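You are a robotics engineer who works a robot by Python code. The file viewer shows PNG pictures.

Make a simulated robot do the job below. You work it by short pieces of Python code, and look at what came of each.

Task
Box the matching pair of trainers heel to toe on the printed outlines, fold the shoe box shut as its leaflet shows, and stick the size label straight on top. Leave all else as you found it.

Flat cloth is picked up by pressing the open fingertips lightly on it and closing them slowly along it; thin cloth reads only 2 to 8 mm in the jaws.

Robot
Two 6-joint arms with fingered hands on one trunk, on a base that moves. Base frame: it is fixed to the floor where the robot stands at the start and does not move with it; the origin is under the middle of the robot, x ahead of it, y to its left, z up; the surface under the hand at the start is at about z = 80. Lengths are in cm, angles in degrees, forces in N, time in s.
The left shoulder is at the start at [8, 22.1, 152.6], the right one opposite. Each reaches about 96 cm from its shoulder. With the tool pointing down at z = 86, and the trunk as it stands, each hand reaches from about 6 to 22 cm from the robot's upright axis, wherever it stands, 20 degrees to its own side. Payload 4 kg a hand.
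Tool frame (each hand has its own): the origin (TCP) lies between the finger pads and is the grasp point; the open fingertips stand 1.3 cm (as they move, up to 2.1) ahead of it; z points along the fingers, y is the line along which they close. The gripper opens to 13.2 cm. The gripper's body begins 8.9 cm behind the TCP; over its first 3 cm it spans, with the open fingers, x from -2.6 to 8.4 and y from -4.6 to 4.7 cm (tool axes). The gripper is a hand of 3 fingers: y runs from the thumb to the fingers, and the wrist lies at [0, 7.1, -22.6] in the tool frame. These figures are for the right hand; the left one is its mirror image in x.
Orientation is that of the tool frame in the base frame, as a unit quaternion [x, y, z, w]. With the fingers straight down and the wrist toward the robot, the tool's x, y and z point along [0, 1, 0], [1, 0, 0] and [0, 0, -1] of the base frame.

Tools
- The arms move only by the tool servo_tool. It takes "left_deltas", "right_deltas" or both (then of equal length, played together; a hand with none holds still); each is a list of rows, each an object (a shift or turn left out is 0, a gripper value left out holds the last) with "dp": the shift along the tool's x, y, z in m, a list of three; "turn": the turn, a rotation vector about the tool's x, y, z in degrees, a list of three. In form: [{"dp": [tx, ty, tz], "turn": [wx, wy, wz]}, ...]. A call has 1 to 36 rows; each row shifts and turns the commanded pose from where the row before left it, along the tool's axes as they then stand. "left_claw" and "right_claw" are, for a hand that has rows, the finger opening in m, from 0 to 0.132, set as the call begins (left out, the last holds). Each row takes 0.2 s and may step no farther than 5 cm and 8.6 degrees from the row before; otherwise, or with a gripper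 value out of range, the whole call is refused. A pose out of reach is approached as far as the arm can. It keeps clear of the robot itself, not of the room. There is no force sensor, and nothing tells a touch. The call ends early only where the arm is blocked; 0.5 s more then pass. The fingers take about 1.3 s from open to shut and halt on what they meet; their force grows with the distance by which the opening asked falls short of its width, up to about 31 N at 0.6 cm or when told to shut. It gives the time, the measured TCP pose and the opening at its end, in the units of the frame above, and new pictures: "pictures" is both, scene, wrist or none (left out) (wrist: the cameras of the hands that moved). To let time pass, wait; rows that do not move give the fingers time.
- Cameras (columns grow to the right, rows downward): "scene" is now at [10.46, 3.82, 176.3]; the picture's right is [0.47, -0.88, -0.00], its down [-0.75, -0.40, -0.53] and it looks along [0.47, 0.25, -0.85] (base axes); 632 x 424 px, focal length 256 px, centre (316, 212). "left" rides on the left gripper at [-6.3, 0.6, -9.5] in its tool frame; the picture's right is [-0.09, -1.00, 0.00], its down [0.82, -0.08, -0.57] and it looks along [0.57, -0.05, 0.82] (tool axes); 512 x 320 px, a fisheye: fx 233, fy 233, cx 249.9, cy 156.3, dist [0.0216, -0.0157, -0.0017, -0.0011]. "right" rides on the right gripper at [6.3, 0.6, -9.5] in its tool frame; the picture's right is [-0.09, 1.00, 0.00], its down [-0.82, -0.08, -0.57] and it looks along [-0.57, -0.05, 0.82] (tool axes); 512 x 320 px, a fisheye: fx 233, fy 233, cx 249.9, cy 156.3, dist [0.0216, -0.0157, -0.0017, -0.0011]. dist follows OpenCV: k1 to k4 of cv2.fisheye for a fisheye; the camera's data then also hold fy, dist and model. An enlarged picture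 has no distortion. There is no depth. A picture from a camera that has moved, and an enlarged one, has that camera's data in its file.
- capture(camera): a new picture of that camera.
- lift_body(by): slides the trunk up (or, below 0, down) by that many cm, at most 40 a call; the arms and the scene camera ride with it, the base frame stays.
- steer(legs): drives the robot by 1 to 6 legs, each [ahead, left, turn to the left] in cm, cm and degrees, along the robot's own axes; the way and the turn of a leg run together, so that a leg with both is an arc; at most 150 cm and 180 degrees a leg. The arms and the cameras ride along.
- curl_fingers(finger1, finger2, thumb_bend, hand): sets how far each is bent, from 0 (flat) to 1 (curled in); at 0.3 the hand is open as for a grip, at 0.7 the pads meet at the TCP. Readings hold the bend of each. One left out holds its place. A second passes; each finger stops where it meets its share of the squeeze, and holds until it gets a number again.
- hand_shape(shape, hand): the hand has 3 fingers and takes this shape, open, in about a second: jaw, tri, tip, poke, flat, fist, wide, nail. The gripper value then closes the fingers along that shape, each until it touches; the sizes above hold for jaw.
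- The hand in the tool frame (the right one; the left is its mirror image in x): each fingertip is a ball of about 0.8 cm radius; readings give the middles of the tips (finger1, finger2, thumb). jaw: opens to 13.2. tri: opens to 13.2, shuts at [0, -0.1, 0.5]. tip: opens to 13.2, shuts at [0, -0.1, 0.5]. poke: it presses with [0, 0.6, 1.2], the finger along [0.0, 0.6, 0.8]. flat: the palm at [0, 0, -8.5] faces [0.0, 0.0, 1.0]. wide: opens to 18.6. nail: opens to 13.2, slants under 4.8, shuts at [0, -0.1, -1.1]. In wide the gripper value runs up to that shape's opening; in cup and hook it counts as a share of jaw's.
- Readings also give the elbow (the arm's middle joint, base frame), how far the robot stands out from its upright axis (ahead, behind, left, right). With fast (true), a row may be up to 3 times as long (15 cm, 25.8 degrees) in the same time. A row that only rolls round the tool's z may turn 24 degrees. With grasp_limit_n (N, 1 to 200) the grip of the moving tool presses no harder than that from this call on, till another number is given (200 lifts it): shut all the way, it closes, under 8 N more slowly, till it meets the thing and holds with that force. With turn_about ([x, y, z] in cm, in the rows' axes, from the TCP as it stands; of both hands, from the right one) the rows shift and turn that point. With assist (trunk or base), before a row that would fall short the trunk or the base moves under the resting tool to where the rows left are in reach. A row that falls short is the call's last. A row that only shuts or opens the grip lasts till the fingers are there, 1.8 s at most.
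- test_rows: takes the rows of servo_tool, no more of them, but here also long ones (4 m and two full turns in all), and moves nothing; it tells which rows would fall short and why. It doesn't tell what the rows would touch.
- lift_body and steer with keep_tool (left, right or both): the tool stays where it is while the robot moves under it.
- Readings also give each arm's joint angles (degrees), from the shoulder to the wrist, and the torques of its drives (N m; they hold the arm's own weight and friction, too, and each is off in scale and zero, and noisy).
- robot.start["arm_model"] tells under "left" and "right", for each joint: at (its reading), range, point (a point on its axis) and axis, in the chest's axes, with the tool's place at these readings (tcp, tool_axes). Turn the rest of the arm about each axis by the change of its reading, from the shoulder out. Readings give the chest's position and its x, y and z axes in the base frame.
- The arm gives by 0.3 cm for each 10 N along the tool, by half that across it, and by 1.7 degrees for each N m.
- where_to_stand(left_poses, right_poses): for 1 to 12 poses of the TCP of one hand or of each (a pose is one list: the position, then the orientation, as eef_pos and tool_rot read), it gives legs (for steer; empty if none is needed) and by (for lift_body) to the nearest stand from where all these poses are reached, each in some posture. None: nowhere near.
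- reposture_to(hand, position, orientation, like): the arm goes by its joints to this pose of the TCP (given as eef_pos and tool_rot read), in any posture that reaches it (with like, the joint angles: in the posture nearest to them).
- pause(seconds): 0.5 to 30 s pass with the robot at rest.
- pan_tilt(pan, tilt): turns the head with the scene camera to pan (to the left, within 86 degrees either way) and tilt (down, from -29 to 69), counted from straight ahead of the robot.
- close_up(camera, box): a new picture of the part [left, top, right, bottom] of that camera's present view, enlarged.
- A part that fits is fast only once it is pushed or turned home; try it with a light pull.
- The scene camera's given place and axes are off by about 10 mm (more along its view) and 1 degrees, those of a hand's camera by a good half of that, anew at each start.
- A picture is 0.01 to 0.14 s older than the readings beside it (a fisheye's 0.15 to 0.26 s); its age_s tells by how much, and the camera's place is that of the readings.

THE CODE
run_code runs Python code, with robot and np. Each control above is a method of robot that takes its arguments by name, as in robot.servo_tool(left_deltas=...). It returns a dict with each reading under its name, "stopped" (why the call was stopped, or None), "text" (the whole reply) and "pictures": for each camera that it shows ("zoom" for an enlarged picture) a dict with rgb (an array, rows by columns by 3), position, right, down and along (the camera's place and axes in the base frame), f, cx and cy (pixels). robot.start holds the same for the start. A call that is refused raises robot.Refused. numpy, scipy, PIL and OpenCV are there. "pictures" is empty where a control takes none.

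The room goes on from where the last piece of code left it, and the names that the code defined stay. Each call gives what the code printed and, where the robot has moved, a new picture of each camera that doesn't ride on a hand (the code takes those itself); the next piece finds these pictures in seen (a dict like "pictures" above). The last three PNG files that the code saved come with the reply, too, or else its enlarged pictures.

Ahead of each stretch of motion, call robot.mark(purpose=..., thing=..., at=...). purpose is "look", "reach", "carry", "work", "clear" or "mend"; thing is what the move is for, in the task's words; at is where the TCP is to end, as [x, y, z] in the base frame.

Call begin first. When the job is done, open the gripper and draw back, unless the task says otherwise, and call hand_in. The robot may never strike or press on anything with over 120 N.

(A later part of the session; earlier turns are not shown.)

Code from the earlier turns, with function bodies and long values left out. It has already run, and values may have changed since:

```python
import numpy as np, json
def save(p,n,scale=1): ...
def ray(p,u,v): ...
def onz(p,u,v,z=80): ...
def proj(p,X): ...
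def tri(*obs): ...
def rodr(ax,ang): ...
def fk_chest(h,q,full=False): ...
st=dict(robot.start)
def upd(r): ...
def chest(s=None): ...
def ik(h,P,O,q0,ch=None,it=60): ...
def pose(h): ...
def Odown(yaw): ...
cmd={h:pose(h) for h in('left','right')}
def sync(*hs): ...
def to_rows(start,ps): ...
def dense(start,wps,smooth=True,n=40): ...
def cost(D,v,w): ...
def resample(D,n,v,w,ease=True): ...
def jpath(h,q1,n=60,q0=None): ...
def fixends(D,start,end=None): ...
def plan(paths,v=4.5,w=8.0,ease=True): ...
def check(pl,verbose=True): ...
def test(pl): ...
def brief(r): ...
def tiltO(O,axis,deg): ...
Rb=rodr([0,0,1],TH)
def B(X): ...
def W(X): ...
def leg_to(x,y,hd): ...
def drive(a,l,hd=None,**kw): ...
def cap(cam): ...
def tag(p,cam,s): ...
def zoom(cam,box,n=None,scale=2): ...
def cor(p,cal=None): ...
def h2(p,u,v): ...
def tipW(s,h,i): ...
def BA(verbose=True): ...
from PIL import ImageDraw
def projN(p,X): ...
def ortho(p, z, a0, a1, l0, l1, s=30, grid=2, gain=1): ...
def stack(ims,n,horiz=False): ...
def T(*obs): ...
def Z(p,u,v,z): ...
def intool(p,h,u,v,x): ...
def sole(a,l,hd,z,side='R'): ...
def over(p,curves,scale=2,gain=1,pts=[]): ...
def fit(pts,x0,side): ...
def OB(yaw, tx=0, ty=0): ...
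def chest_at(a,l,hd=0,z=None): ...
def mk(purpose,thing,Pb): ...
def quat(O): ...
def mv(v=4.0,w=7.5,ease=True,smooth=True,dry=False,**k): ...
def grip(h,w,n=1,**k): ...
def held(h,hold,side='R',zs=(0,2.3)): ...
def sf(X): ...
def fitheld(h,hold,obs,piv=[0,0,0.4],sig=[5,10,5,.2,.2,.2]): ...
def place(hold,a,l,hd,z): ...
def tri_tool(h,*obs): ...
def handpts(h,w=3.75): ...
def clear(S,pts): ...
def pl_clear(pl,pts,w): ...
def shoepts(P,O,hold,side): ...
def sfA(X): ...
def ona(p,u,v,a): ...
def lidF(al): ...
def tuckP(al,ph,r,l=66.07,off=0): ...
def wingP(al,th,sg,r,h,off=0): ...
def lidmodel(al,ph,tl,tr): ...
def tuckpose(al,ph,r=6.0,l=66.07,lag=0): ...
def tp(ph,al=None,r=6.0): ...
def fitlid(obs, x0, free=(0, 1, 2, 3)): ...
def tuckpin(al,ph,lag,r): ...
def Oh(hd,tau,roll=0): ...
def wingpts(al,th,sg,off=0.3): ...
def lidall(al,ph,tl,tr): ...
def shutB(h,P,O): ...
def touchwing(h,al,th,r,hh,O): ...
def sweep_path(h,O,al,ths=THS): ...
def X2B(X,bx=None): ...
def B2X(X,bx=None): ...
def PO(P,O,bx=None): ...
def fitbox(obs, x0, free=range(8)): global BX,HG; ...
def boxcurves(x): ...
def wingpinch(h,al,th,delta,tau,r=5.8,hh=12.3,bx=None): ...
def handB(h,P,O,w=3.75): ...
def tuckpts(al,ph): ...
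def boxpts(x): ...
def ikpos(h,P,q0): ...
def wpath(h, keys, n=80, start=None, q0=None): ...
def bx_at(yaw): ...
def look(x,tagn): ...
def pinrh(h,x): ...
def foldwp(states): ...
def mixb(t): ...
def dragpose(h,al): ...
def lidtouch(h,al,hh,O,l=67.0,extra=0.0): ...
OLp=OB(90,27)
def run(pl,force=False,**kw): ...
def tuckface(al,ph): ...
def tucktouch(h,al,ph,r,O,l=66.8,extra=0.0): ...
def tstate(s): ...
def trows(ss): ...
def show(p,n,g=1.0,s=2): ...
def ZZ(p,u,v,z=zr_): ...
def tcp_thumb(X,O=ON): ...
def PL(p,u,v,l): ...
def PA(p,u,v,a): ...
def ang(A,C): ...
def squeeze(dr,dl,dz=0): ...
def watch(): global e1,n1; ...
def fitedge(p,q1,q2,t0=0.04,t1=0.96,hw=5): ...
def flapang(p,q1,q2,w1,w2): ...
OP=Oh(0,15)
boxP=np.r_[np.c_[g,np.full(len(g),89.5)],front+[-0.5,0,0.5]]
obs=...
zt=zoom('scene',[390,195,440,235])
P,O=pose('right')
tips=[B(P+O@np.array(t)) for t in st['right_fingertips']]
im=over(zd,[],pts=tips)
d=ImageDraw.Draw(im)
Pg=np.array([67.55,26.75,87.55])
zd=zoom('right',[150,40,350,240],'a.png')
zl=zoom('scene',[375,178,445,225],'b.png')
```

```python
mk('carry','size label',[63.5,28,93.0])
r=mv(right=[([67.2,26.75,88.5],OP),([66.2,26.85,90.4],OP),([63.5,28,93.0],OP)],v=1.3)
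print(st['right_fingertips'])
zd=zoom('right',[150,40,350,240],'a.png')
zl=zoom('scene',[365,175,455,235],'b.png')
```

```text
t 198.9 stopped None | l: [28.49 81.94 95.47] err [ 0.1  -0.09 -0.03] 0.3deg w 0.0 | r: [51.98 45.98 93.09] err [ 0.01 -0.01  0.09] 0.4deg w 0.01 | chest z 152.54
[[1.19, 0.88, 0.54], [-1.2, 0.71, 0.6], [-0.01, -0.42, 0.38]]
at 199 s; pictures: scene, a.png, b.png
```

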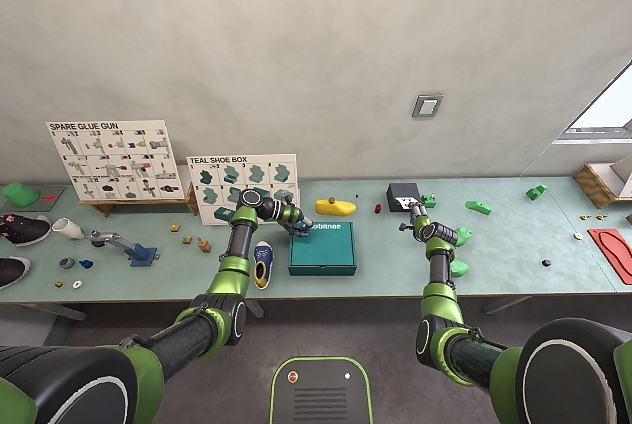

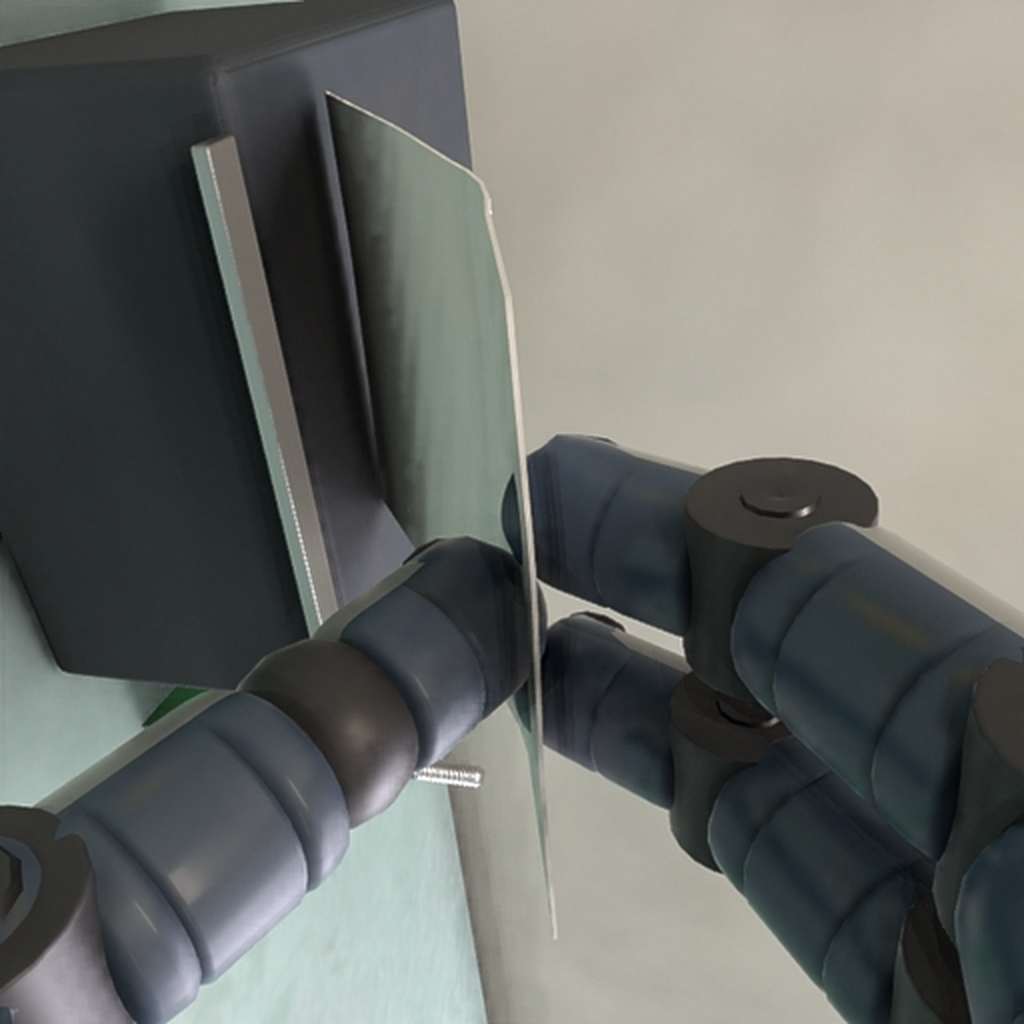

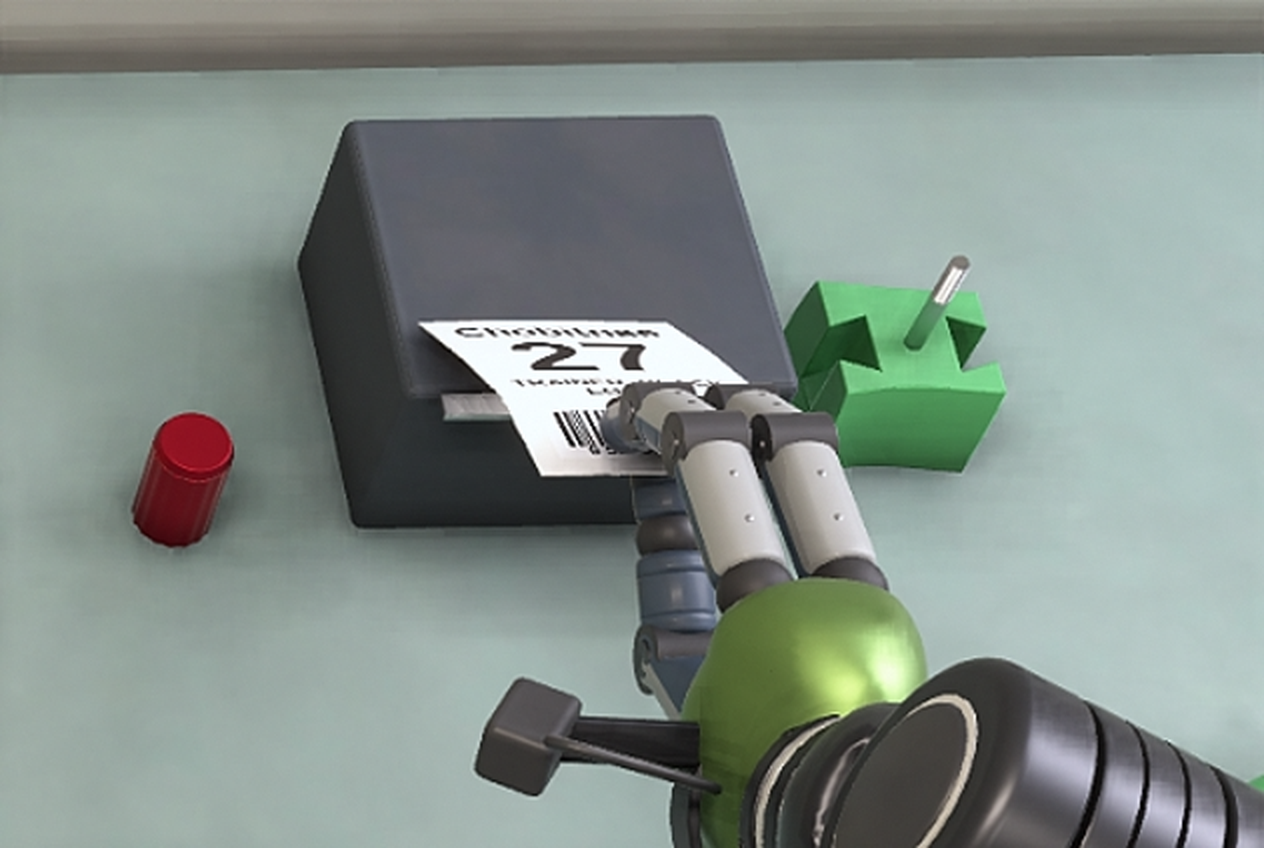

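```python
for k,(a_,b_) in {'FL':((509,297),(541,475)),'BL':((327,92),(419,322)),'BR':((385,505),(667,321))}.items(): 
    X,e=T(h2(zd,*a_),h2(zl,*b_)); P,O=pose('right'); print(k,X,e,'tool',O.T@(W(X)-P))
L=cap('left'); show(L,'a.png',1.0)
zq=zoom('left',[370,20,490,140],'b.png')
```

```text
FL [62.86 31.62 93.55] [0.1, 0.1] tool [ 3.64  0.29 -0.73]
BL [72.69 31.81 87.61] [0.03, 0.03] tool [ 3.78 -2.89 10.31]
BR [72.58 24.04 87.43] [0.21, 0.21] tool [-3.99 -3.12 10.21]
at 199 s; pictures: a.png, b.png
```

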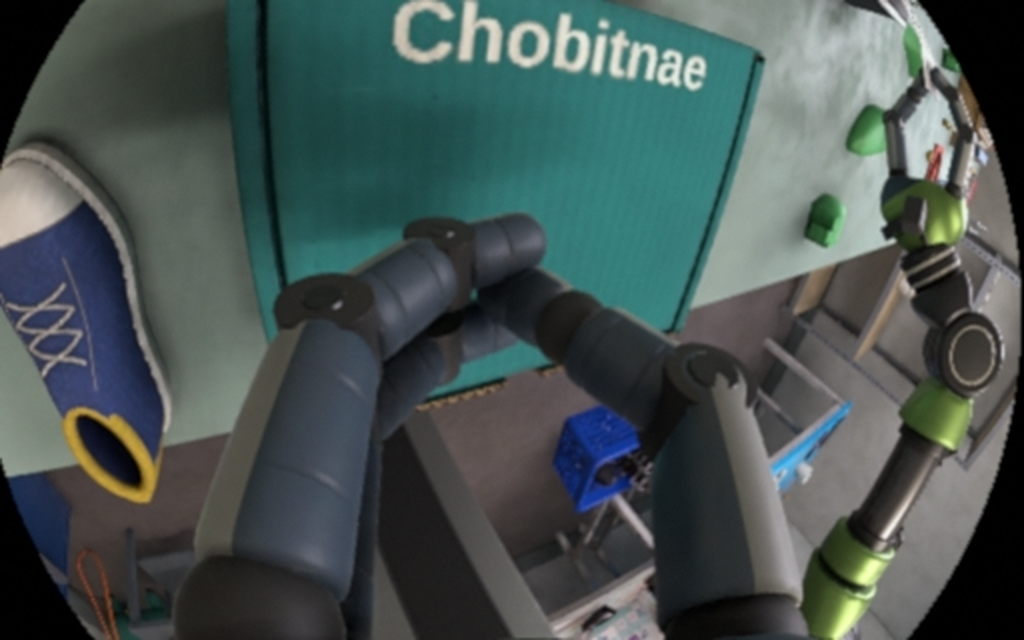

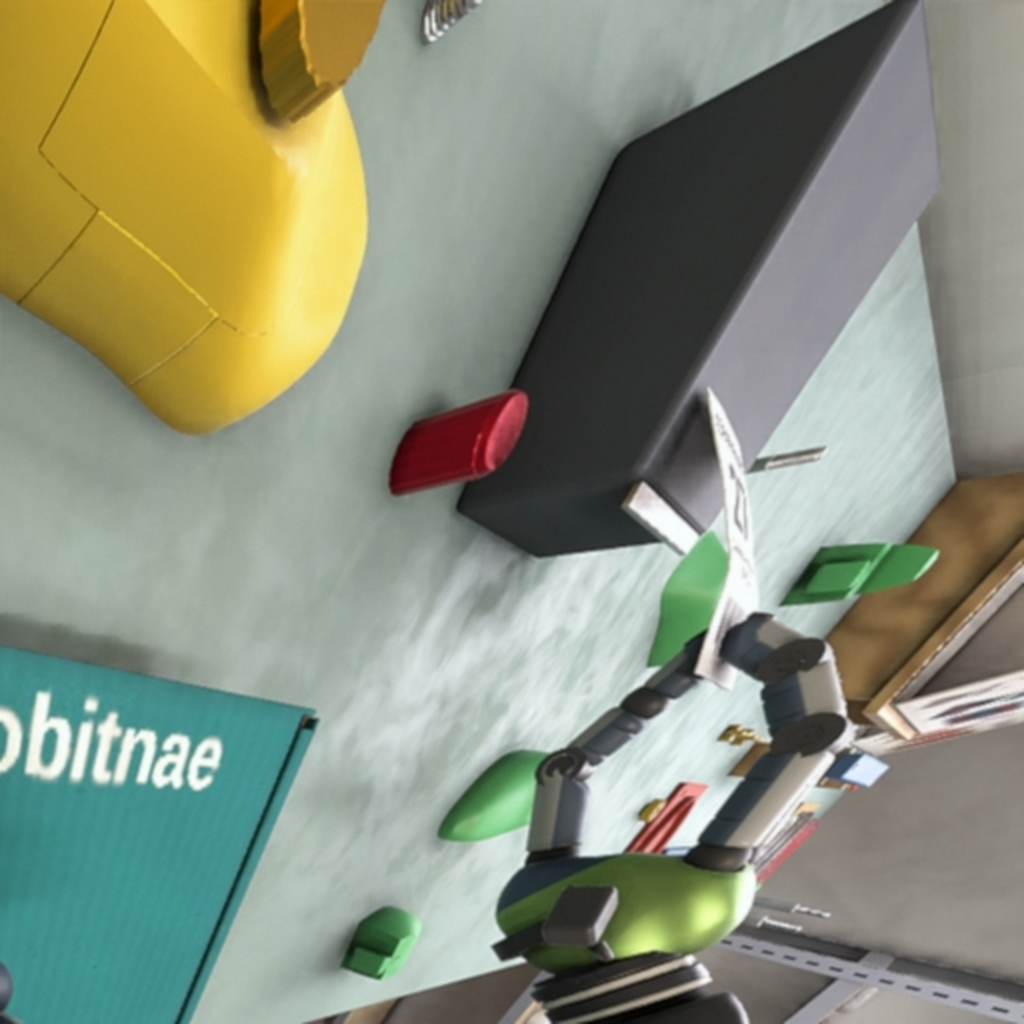

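```python
OC=Oh(-0.6,15)
Rway=[([60.5,31.5,97.3],OP),([52,45,99.8],OP),([47.2,57,99.3],OC),([46.3,61.6,98.2],OC)]
pl=mv(right=Rway,v=3.4,dry=True)
SL=shutB('left',B(cmd['left'][0]),OLp)
print([round(min(np.linalg.norm(S[:3]-SL[:,:3],axis=1).__sub__(SL[:,3]).min()-S[3] for S in shutB('right',B(p),o)),1) for p,o in pl['right']])
mk('carry','size label',[45.7,61.6,92.4])
r=run(pl,grasp_limit_n=5)
print(st['right_fingertips'])
zd=zoom('right',[110,20,350,260],'a.png')
zl=zoom('scene',[280,212,370,272],'b.png')
zq=zoom('left',[230,0,430,200],'c.png')
```

```text
right rows 13 ik err 0.0 margin 40.1 max dq 9.0 q end [-39. -12.   0. 101. -24. -63.  45.]
every row is in reach
right fingertips at the last pose, as now bent (base frame): [[25.7, 74.0, 98.8], [26.4, 71.7, 98.7], [25.6, 72.7, 97.6]]
[np.float64(28.1), np.float64(26.1), np.float64(23.8), np.float64(21.6), np.float64(19.5), np.float64(17.6), np.float64(15.7), np.float64(14.0), np.float64(12.8), np.float64(11.3), np.float64(8.8), np.float64(6.7), np.float64(5.8)]
t 202.1 stopped None | l: [28.48 81.98 95.48] err [ 0.09 -0.05 -0.02] 0.3deg w 0.0 | r: [25.21 72.73 98.13] err [-0.15 -0.04 -0.07] 0.3deg w 0.01 | chest z 152.63
[[1.19, 0.88, 0.54], [-1.2, 0.71, 0.6], [0.01, -0.61, 0.39]]
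at 202 s; pictures: scene, a.png, b.png, c.png
```

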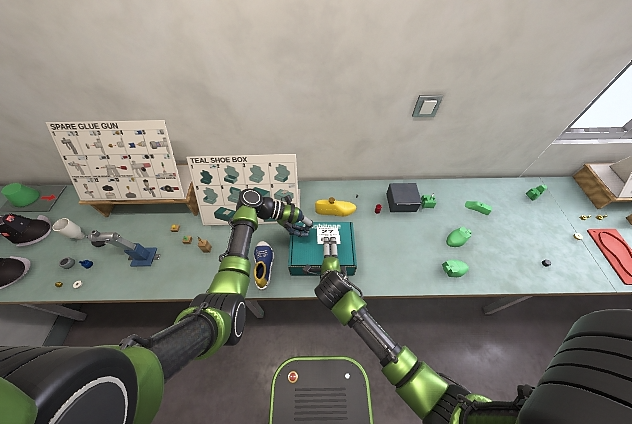

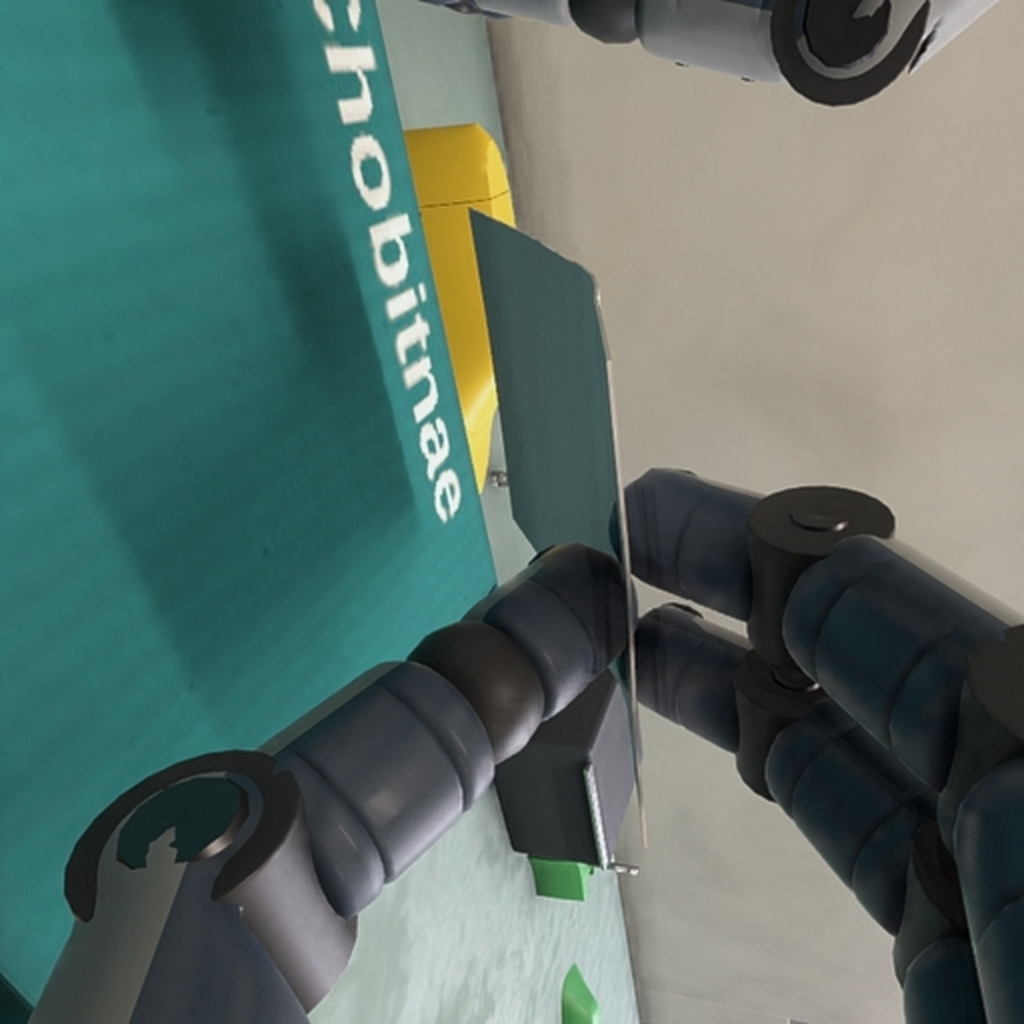

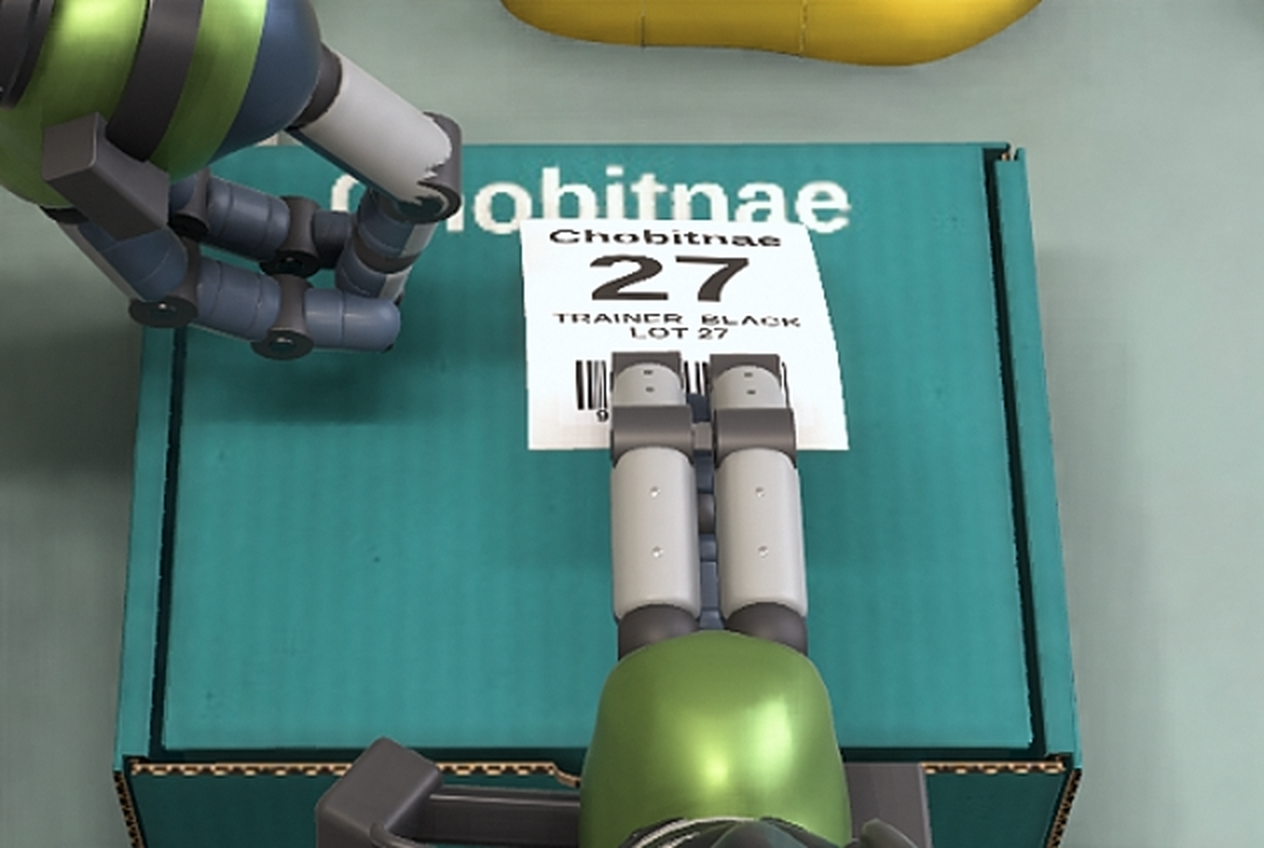

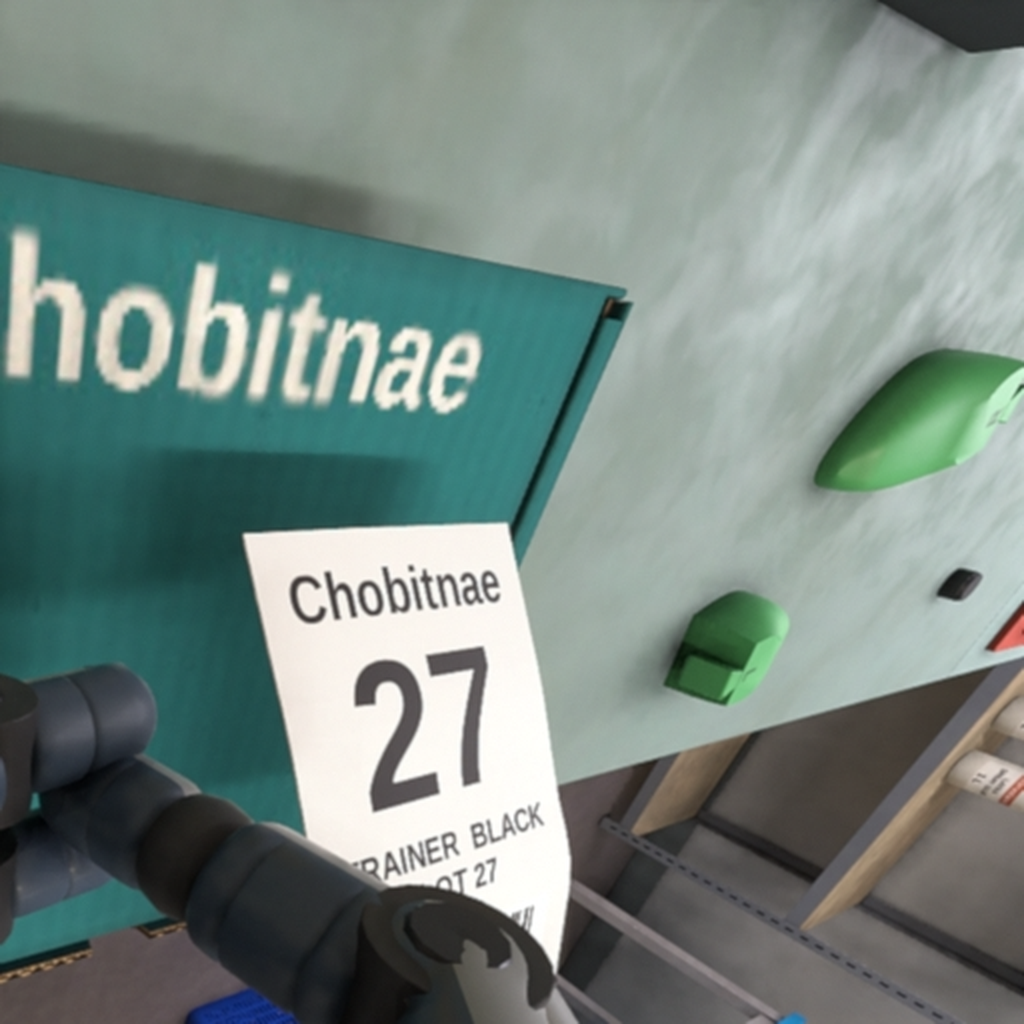

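```python
BLp=T(h2(zq,244,534),h2(zl,521,220),h2(zd,470,207)); BRp=T(h2(zq,508,523),h2(zl,805,222),h2(zd,512,517))
print('BL',BLp,'BR',BRp)
print('BL s+L',T(h2(zq,244,534),h2(zl,521,220)),'BR',T(h2(zq,508,523),h2(zl,805,222)))
print('BL s+R',T(h2(zd,470,207),h2(zl,521,220)),'BR',T(h2(zd,512,517),h2(zl,805,222)))
print('BL L+R',T(h2(zd,470,207),h2(zq,244,534)),'BR',T(h2(zd,512,517),h2(zq,508,523)))
print('FL',T(h2(zd,608,360),h2(zl,529,449)),'FR',T(h2(zd,646,848),h2(zl,848,449)))
print('lid BR s+L',T(h2(zq,607,298),h2(zl,982,148)))
for z_ in (89.45,):
    print('scene lid', [np.round(Z(*h2(zl,u,v),z_),2).tolist() for u,v in [(260,146),(982,143),(1029,746),(165,748),(116,771),(1083,768),(1026,150)]])
    print('scene label front', [np.round(Z(*h2(zl,u,v),98.6),2).tolist() for u,v in [(529,449),(848,449)]])
    print('left lid', [np.round(Z(*h2(zq,u,v),z_),2).tolist() for u,v in [(0,165),(606,285),(607,298),(512,526)]])
```

```text
BL (array([55.22, 65.39, 92.95]), [0.1, 0.17, 0.16]) BR (array([55.09, 57.74, 92.68]), [0.13, 0.26, 0.27])
BL s+L (array([55.23, 65.47, 93.2 ]), [0.02, 0.02]) BR (array([55.13, 57.92, 92.98]), [0.04, 0.04])
BL s+R (array([55.57, 65.39, 92.63]), [0.08, 0.08]) BR (array([55.34, 57.68, 92.4 ]), [0.23, 0.23])
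BL L+R (array([55.12, 65.32, 92.88]), [0.07, 0.07]) BR (array([54.99, 57.57, 92.55]), [0.13, 0.13])
FL (array([45.66, 65.26, 98.63]), [0.12, 0.12]) FR (array([45.31, 57.66, 98.66]), [0.25, 0.25])
lid BR s+L (array([59.44, 52.5 , 89.58]), [0.03, 0.03])
scene lid [[60.03, 72.78, 89.45], [59.71, 52.45, 89.45], [41.76, 52.82, 89.45], [42.09, 74.74, 89.45], [41.5, 75.96, 89.45], [41.15, 51.51, 89.45], [59.46, 51.24, 89.45]]
scene label front [[45.73, 65.36, 98.6], [45.59, 57.76, 98.6]]
left lid [[59.97, 68.75, 89.45], [59.67, 52.57, 89.45], [59.42, 52.32, 89.45], [53.93, 52.48, 89.45]]
at 202 s; pictures: none, as the robot has not moved
```

```python
O1=Oh(-1.05,15,-1.7); O2=Oh(-1.25,23,-1.7); O3=Oh(-1.45,32,-1.7)
for O in (cmd['right'][1],O1,O2,O3):
    x=(Rb.T@O)[:,0]; print(round(-np.degrees(np.arctan2(x[0],x[1])),2),round(np.degrees(np.arcsin(x[2])),2))
rows=[([46.65,61.58,97.5],Oh(-0.8,15,-0.8)),([47.15,61.56,96.2],O1),([47.35,61.55,95.1],O1),([47.3,61.55,94.5],Oh(-1.1,16,-1.7)),([46.95,61.58,93.95],Oh(-1.2,20,-1.7)),([46.6,61.6,93.4],Oh(-1.3,25,-1.7)),([46.35,61.62,92.9],Oh(-1.4,30,-1.7)),([46.25,61.63,92.7],O3)]
print([clear(handB('right',p,o,0)[18:],boxP)[0] for p,o in rows])
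mk('carry','size label',rows[-1][0])
r=run({'right':[(W(p),o) for p,o in rows]})
print(st['right_fingertips'])
zd=zoom('right',[110,20,350,260],'a.png')
zl=zoom('scene',[280,212,370,272],'b.png')
zq=zoom('left',[230,0,430,200],'c.png')
```

```text
-0.6 0.0
-0.61 -1.64
-0.59 -1.56
-0.55 -1.44
[3.53, 2.23, 1.13, 0.64, 0.53, 0.75, 0.72, 0.72]
t 204.6 stopped None | l: [28.48 81.99 95.47] err [ 0.09 -0.04 -0.03] 0.3deg w 0.0 | r: [25.3  72.66 92.95] err [-0.01 -0.12  0.25] 0.1deg w 0.01 | chest z 152.63
[[1.19, 0.88, 0.54], [-1.2, 0.71, 0.6], [-0.07, -0.53, 0.54]]
at 205 s; pictures: scene, a.png, b.png, c.png
```

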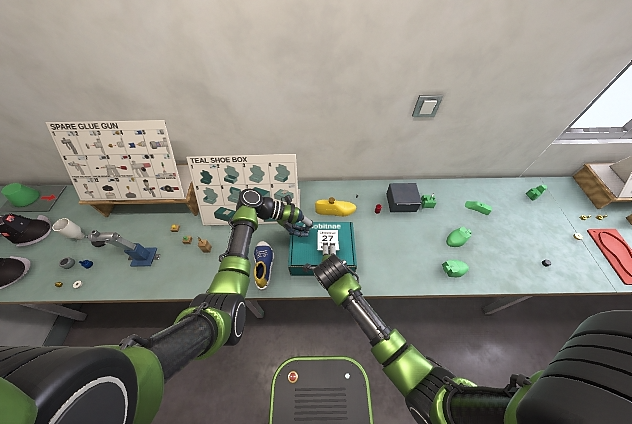

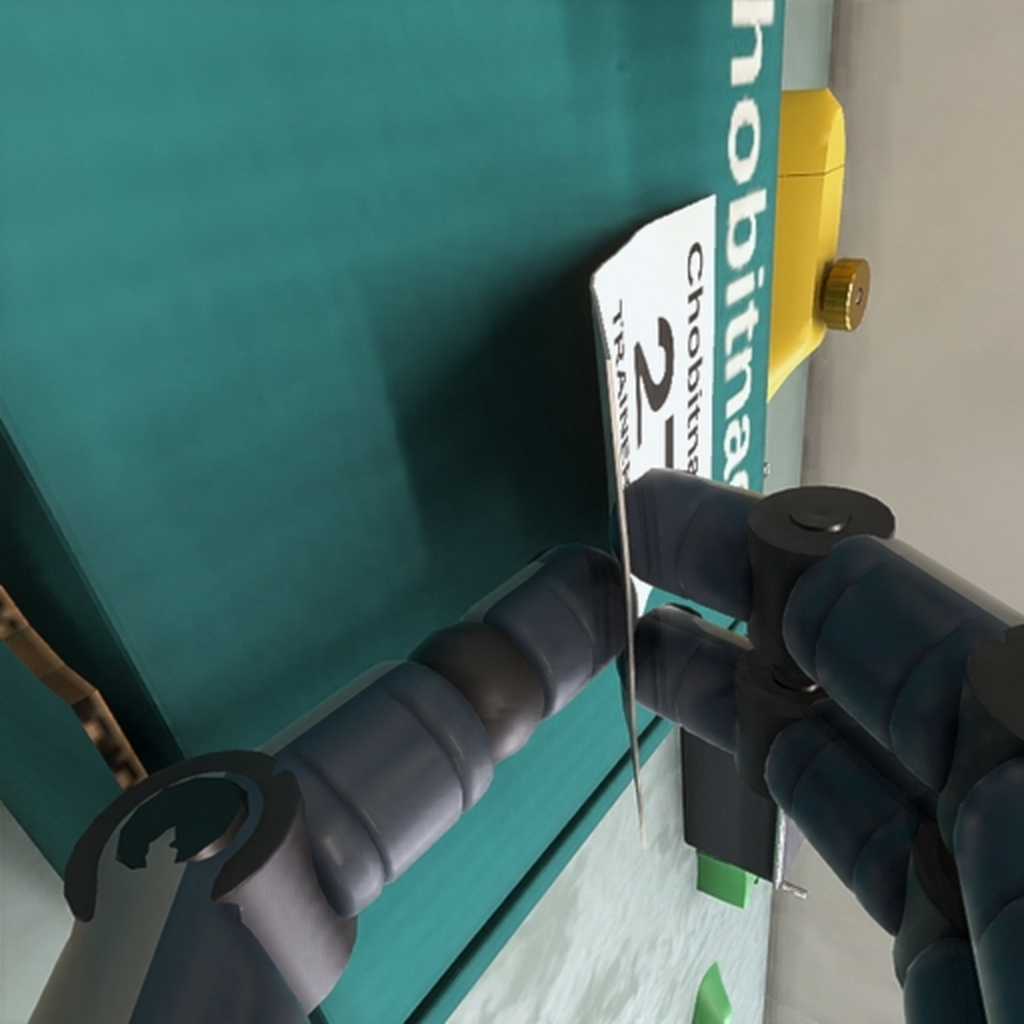

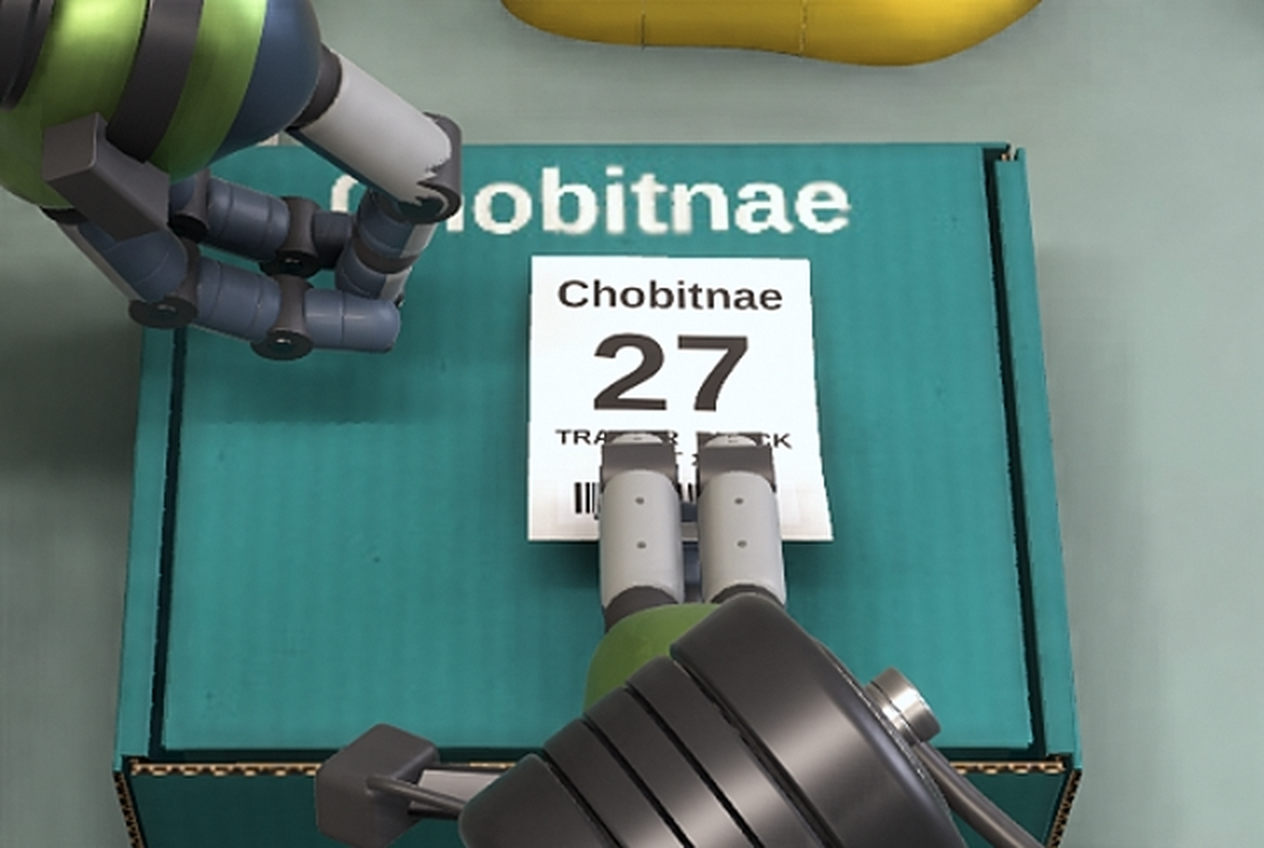

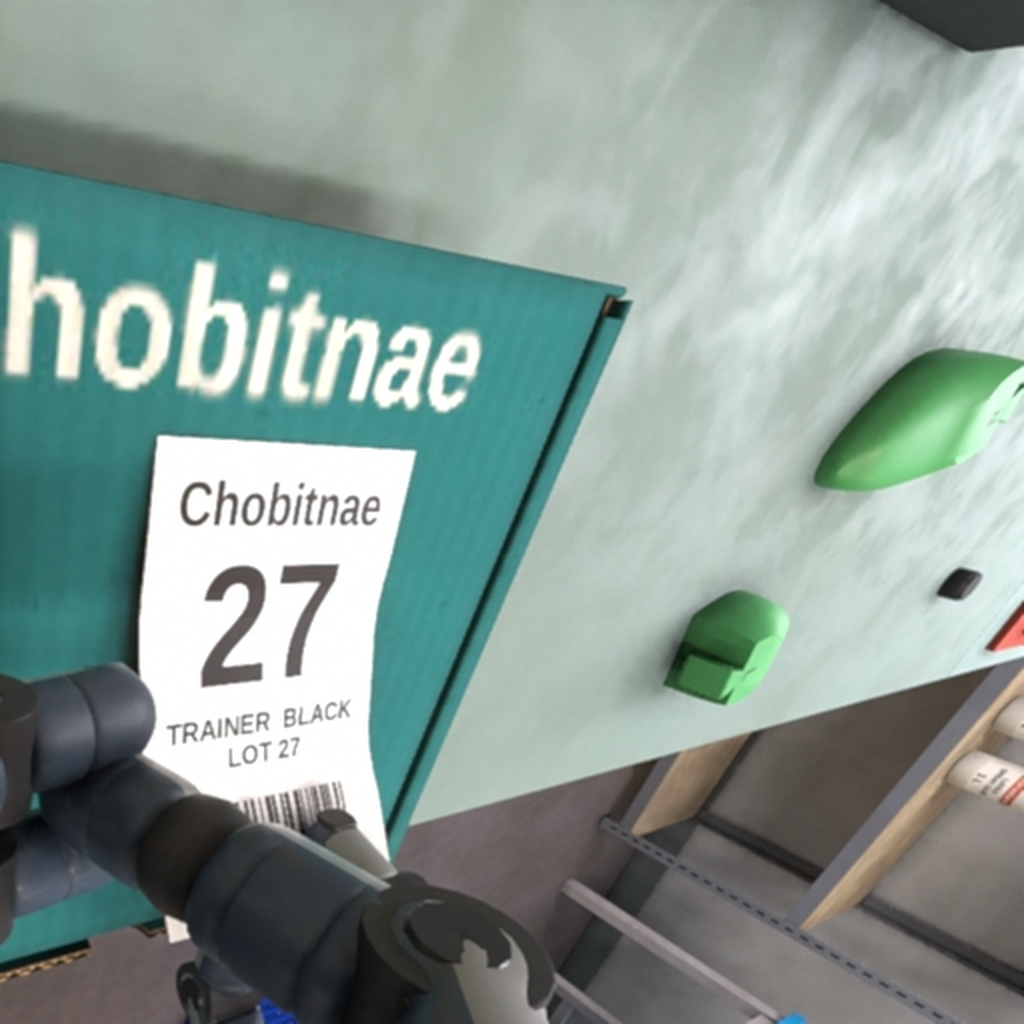

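```python
def edgeB(p,q1,q2,z=89.5,**k):
    a_,b_=fitedge(p,q1,q2,**k); A=Z(*h2(p,*a_),z); C=Z(*h2(p,*b_),z); return np.round(A[:2],2),np.round(C[:2],2)
def dirn(e): 
    d=e[0]-e[1]; return round(-np.degrees(np.arctan2(d[0],d[1])),2)
for nm,p,q1,q2 in [('label far (scene)',zl,(533,256),(808,259)),('lid back (scene)',zl,(470,145),(980,143)),('lid front (scene)',zl,(170,748),(1025,746)),('label far (left)',zq,(158,435),(415,451)),('lid back (left)',zq,(5,163),(600,284)),('label far (right)',zd,(714,195),(711,470)),('lid back (right)',zd,(785,10),(767,440))]:
    e=edgeB(p,q1,q2,hw=3); print(nm,e,dirn(e))
print(T(h2(zq,157,435),h2(zl,532,256)),T(h2(zq,416,451),h2(zl,808,259)))
print('FL',T(h2(zq,170,942),h2(zl,528,540)),T(h2(zd,608,360),h2(zl,528,540)),[np.round(Z(*h2(zl,u,v),93.6),2).tolist() for u,v in [(528,540),(833,541)]])
```

```text
label far (scene) (array([56.29, 65.14]), array([56.02, 57.57])) -2.04
lid back (scene) (array([59.92, 66.86]), array([59.7 , 52.51])) -0.88
lid front (scene) (array([42.07, 74.6 ]), array([41.74, 52.93])) -0.87
label far (left) (array([56.17, 65.16]), array([55.92, 57.53])) -1.88
lid back (left) (array([59.97, 68.7 ]), array([59.71, 52.92])) -0.94
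label far (right) (array([56.11, 65.08]), array([55.84, 58.58])) -2.38
lid back (right) (array([59.58, 68.26]), array([59.44, 57.93])) -0.78
(array([56.2 , 65.2 , 89.57]), [0.04, 0.04]) (array([55.94, 57.59, 89.61]), [0.03, 0.03])
FL (array([45.69, 65.47, 93.63]), [0.06, 0.06]) (array([45.79, 65.33, 93.36]), [0.11, 0.11]) [[45.74, 65.42, 93.6], [45.57, 57.8, 93.6]]
at 205 s; pictures: none, as the robot has not moved
```

```python
zk=zoom('right',[235,45,285,125],'a.png')
zk2=zoom('left',[290,70,350,170],'b.png')
```

```text
at 205 s; pictures: a.png, b.png
```

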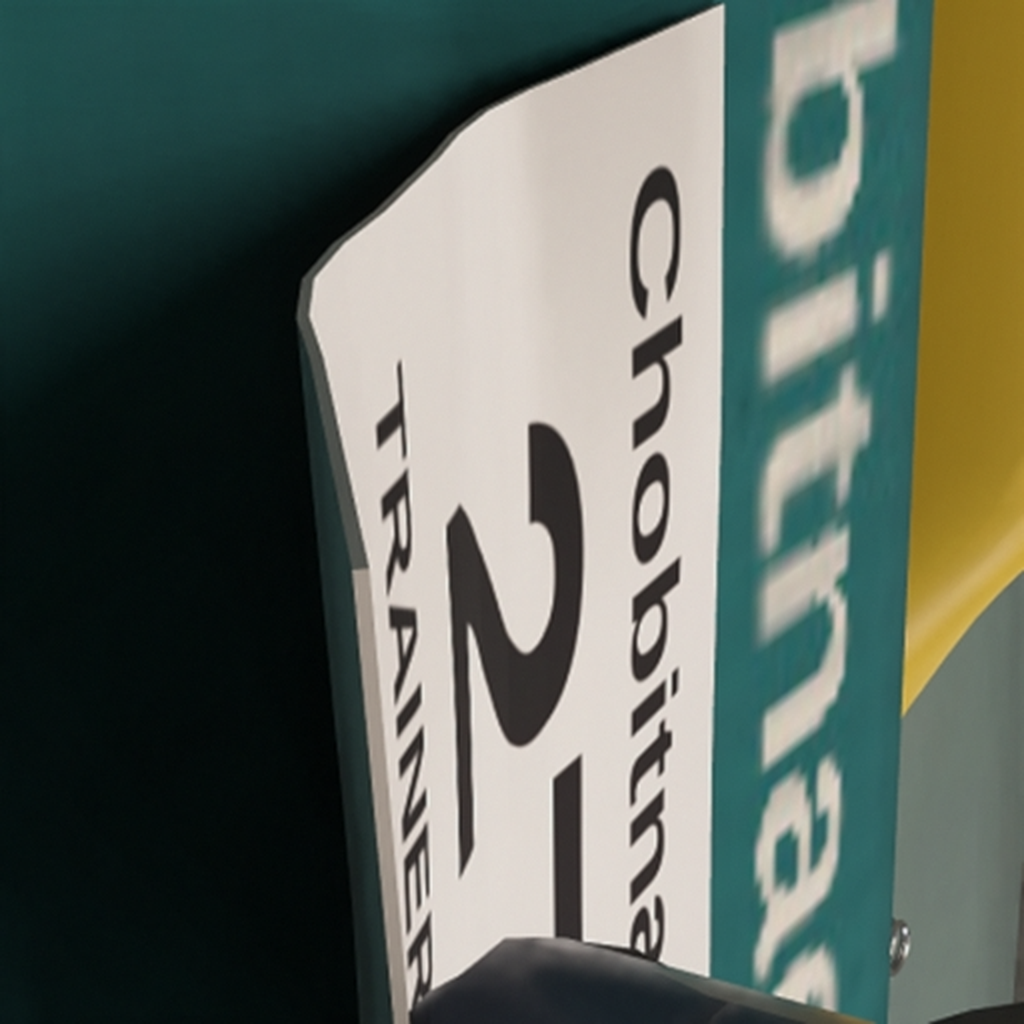

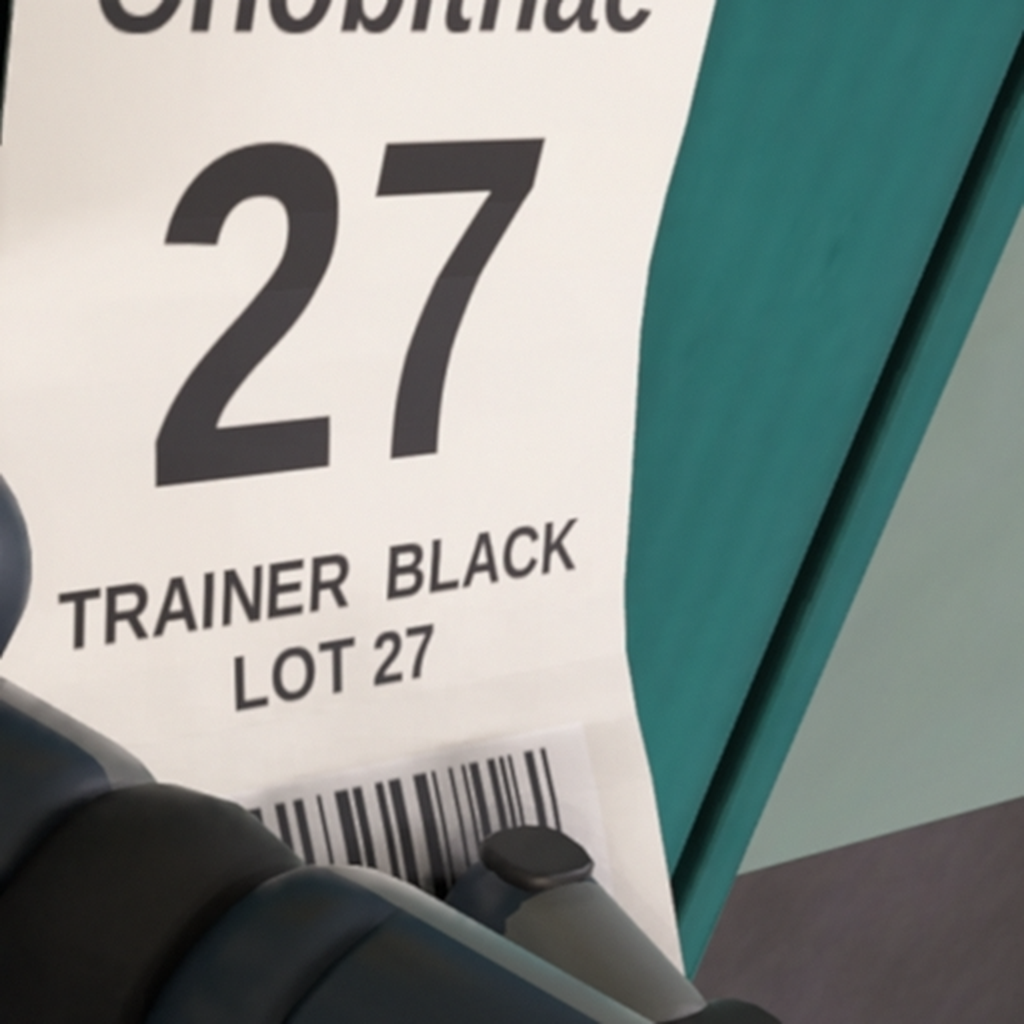

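```python
Lway=[([53.4,65.3,94.7],OLp),([54.2,61.6,93.0],OLp),([54.25,60.9,91.5],OLp)]
pl=mv(left=Lway,v=2.2,dry=True)
pl['left']+= [(W([54.25,60.9,zz]),OLp) for zz in (90.9,90.5,90.25,90.25)]
SR=shutB('right',B(cmd['right'][0]),cmd['right'][1])
print([round(min((np.linalg.norm(S[:3]-SR[:,:3],axis=1)-SR[:,3]).min()-S[3] for S in shutB('left',B(p),o)),1) for p,o in pl['left']])
print(st['left_joint torques'])
mk('work','size label: press it on',[54.25,60.9,90.25])
r=run(pl)
print(st['left_joint torques'],B(pose('left')[0]))
zd=zoom('right',[110,20,350,260],'a.png')
zl=zoom('scene',[280,212,370,272],'b.png')
zq=zoom('left',[130,0,430,260],'c.png')
```

```text
left rows 6 ik err 0.0 margin 29.1 max dq 5.4 q end [-11.  27.   0.  48.  70. -74.  80.]
every row is in reach
left fingertips at the last pose, as now bent (base frame): [[34.4, 74.6, 91.2], [32.1, 74.0, 91.2], [33.2, 74.4, 91.5]]
[np.float64(5.7), np.float64(4.9), np.float64(4.5), np.float64(4.6), np.float64(4.8), np.float64(4.8), np.float64(4.6), np.float64(4.5), np.float64(4.4), np.float64(4.4)]
[-0.4, 14.86, 0.39, 5.22, 0.81, -0.02, -0.15]
t 206.7 stopped None | l: [33.3  74.52 90.35] err [0.15 0.   0.1 ] 0.4deg w 0.0 | r: [25.39 72.64 92.74] err [ 0.08 -0.14  0.04] 0.2deg w 0.01 | chest z 152.65
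[0.1, 14.93, 0.31, 3.01, -0.01, 0.31, -0.24] [54.39 60.86 90.35]
at 207 s; pictures: scene, a.png, b.png, c.png
```

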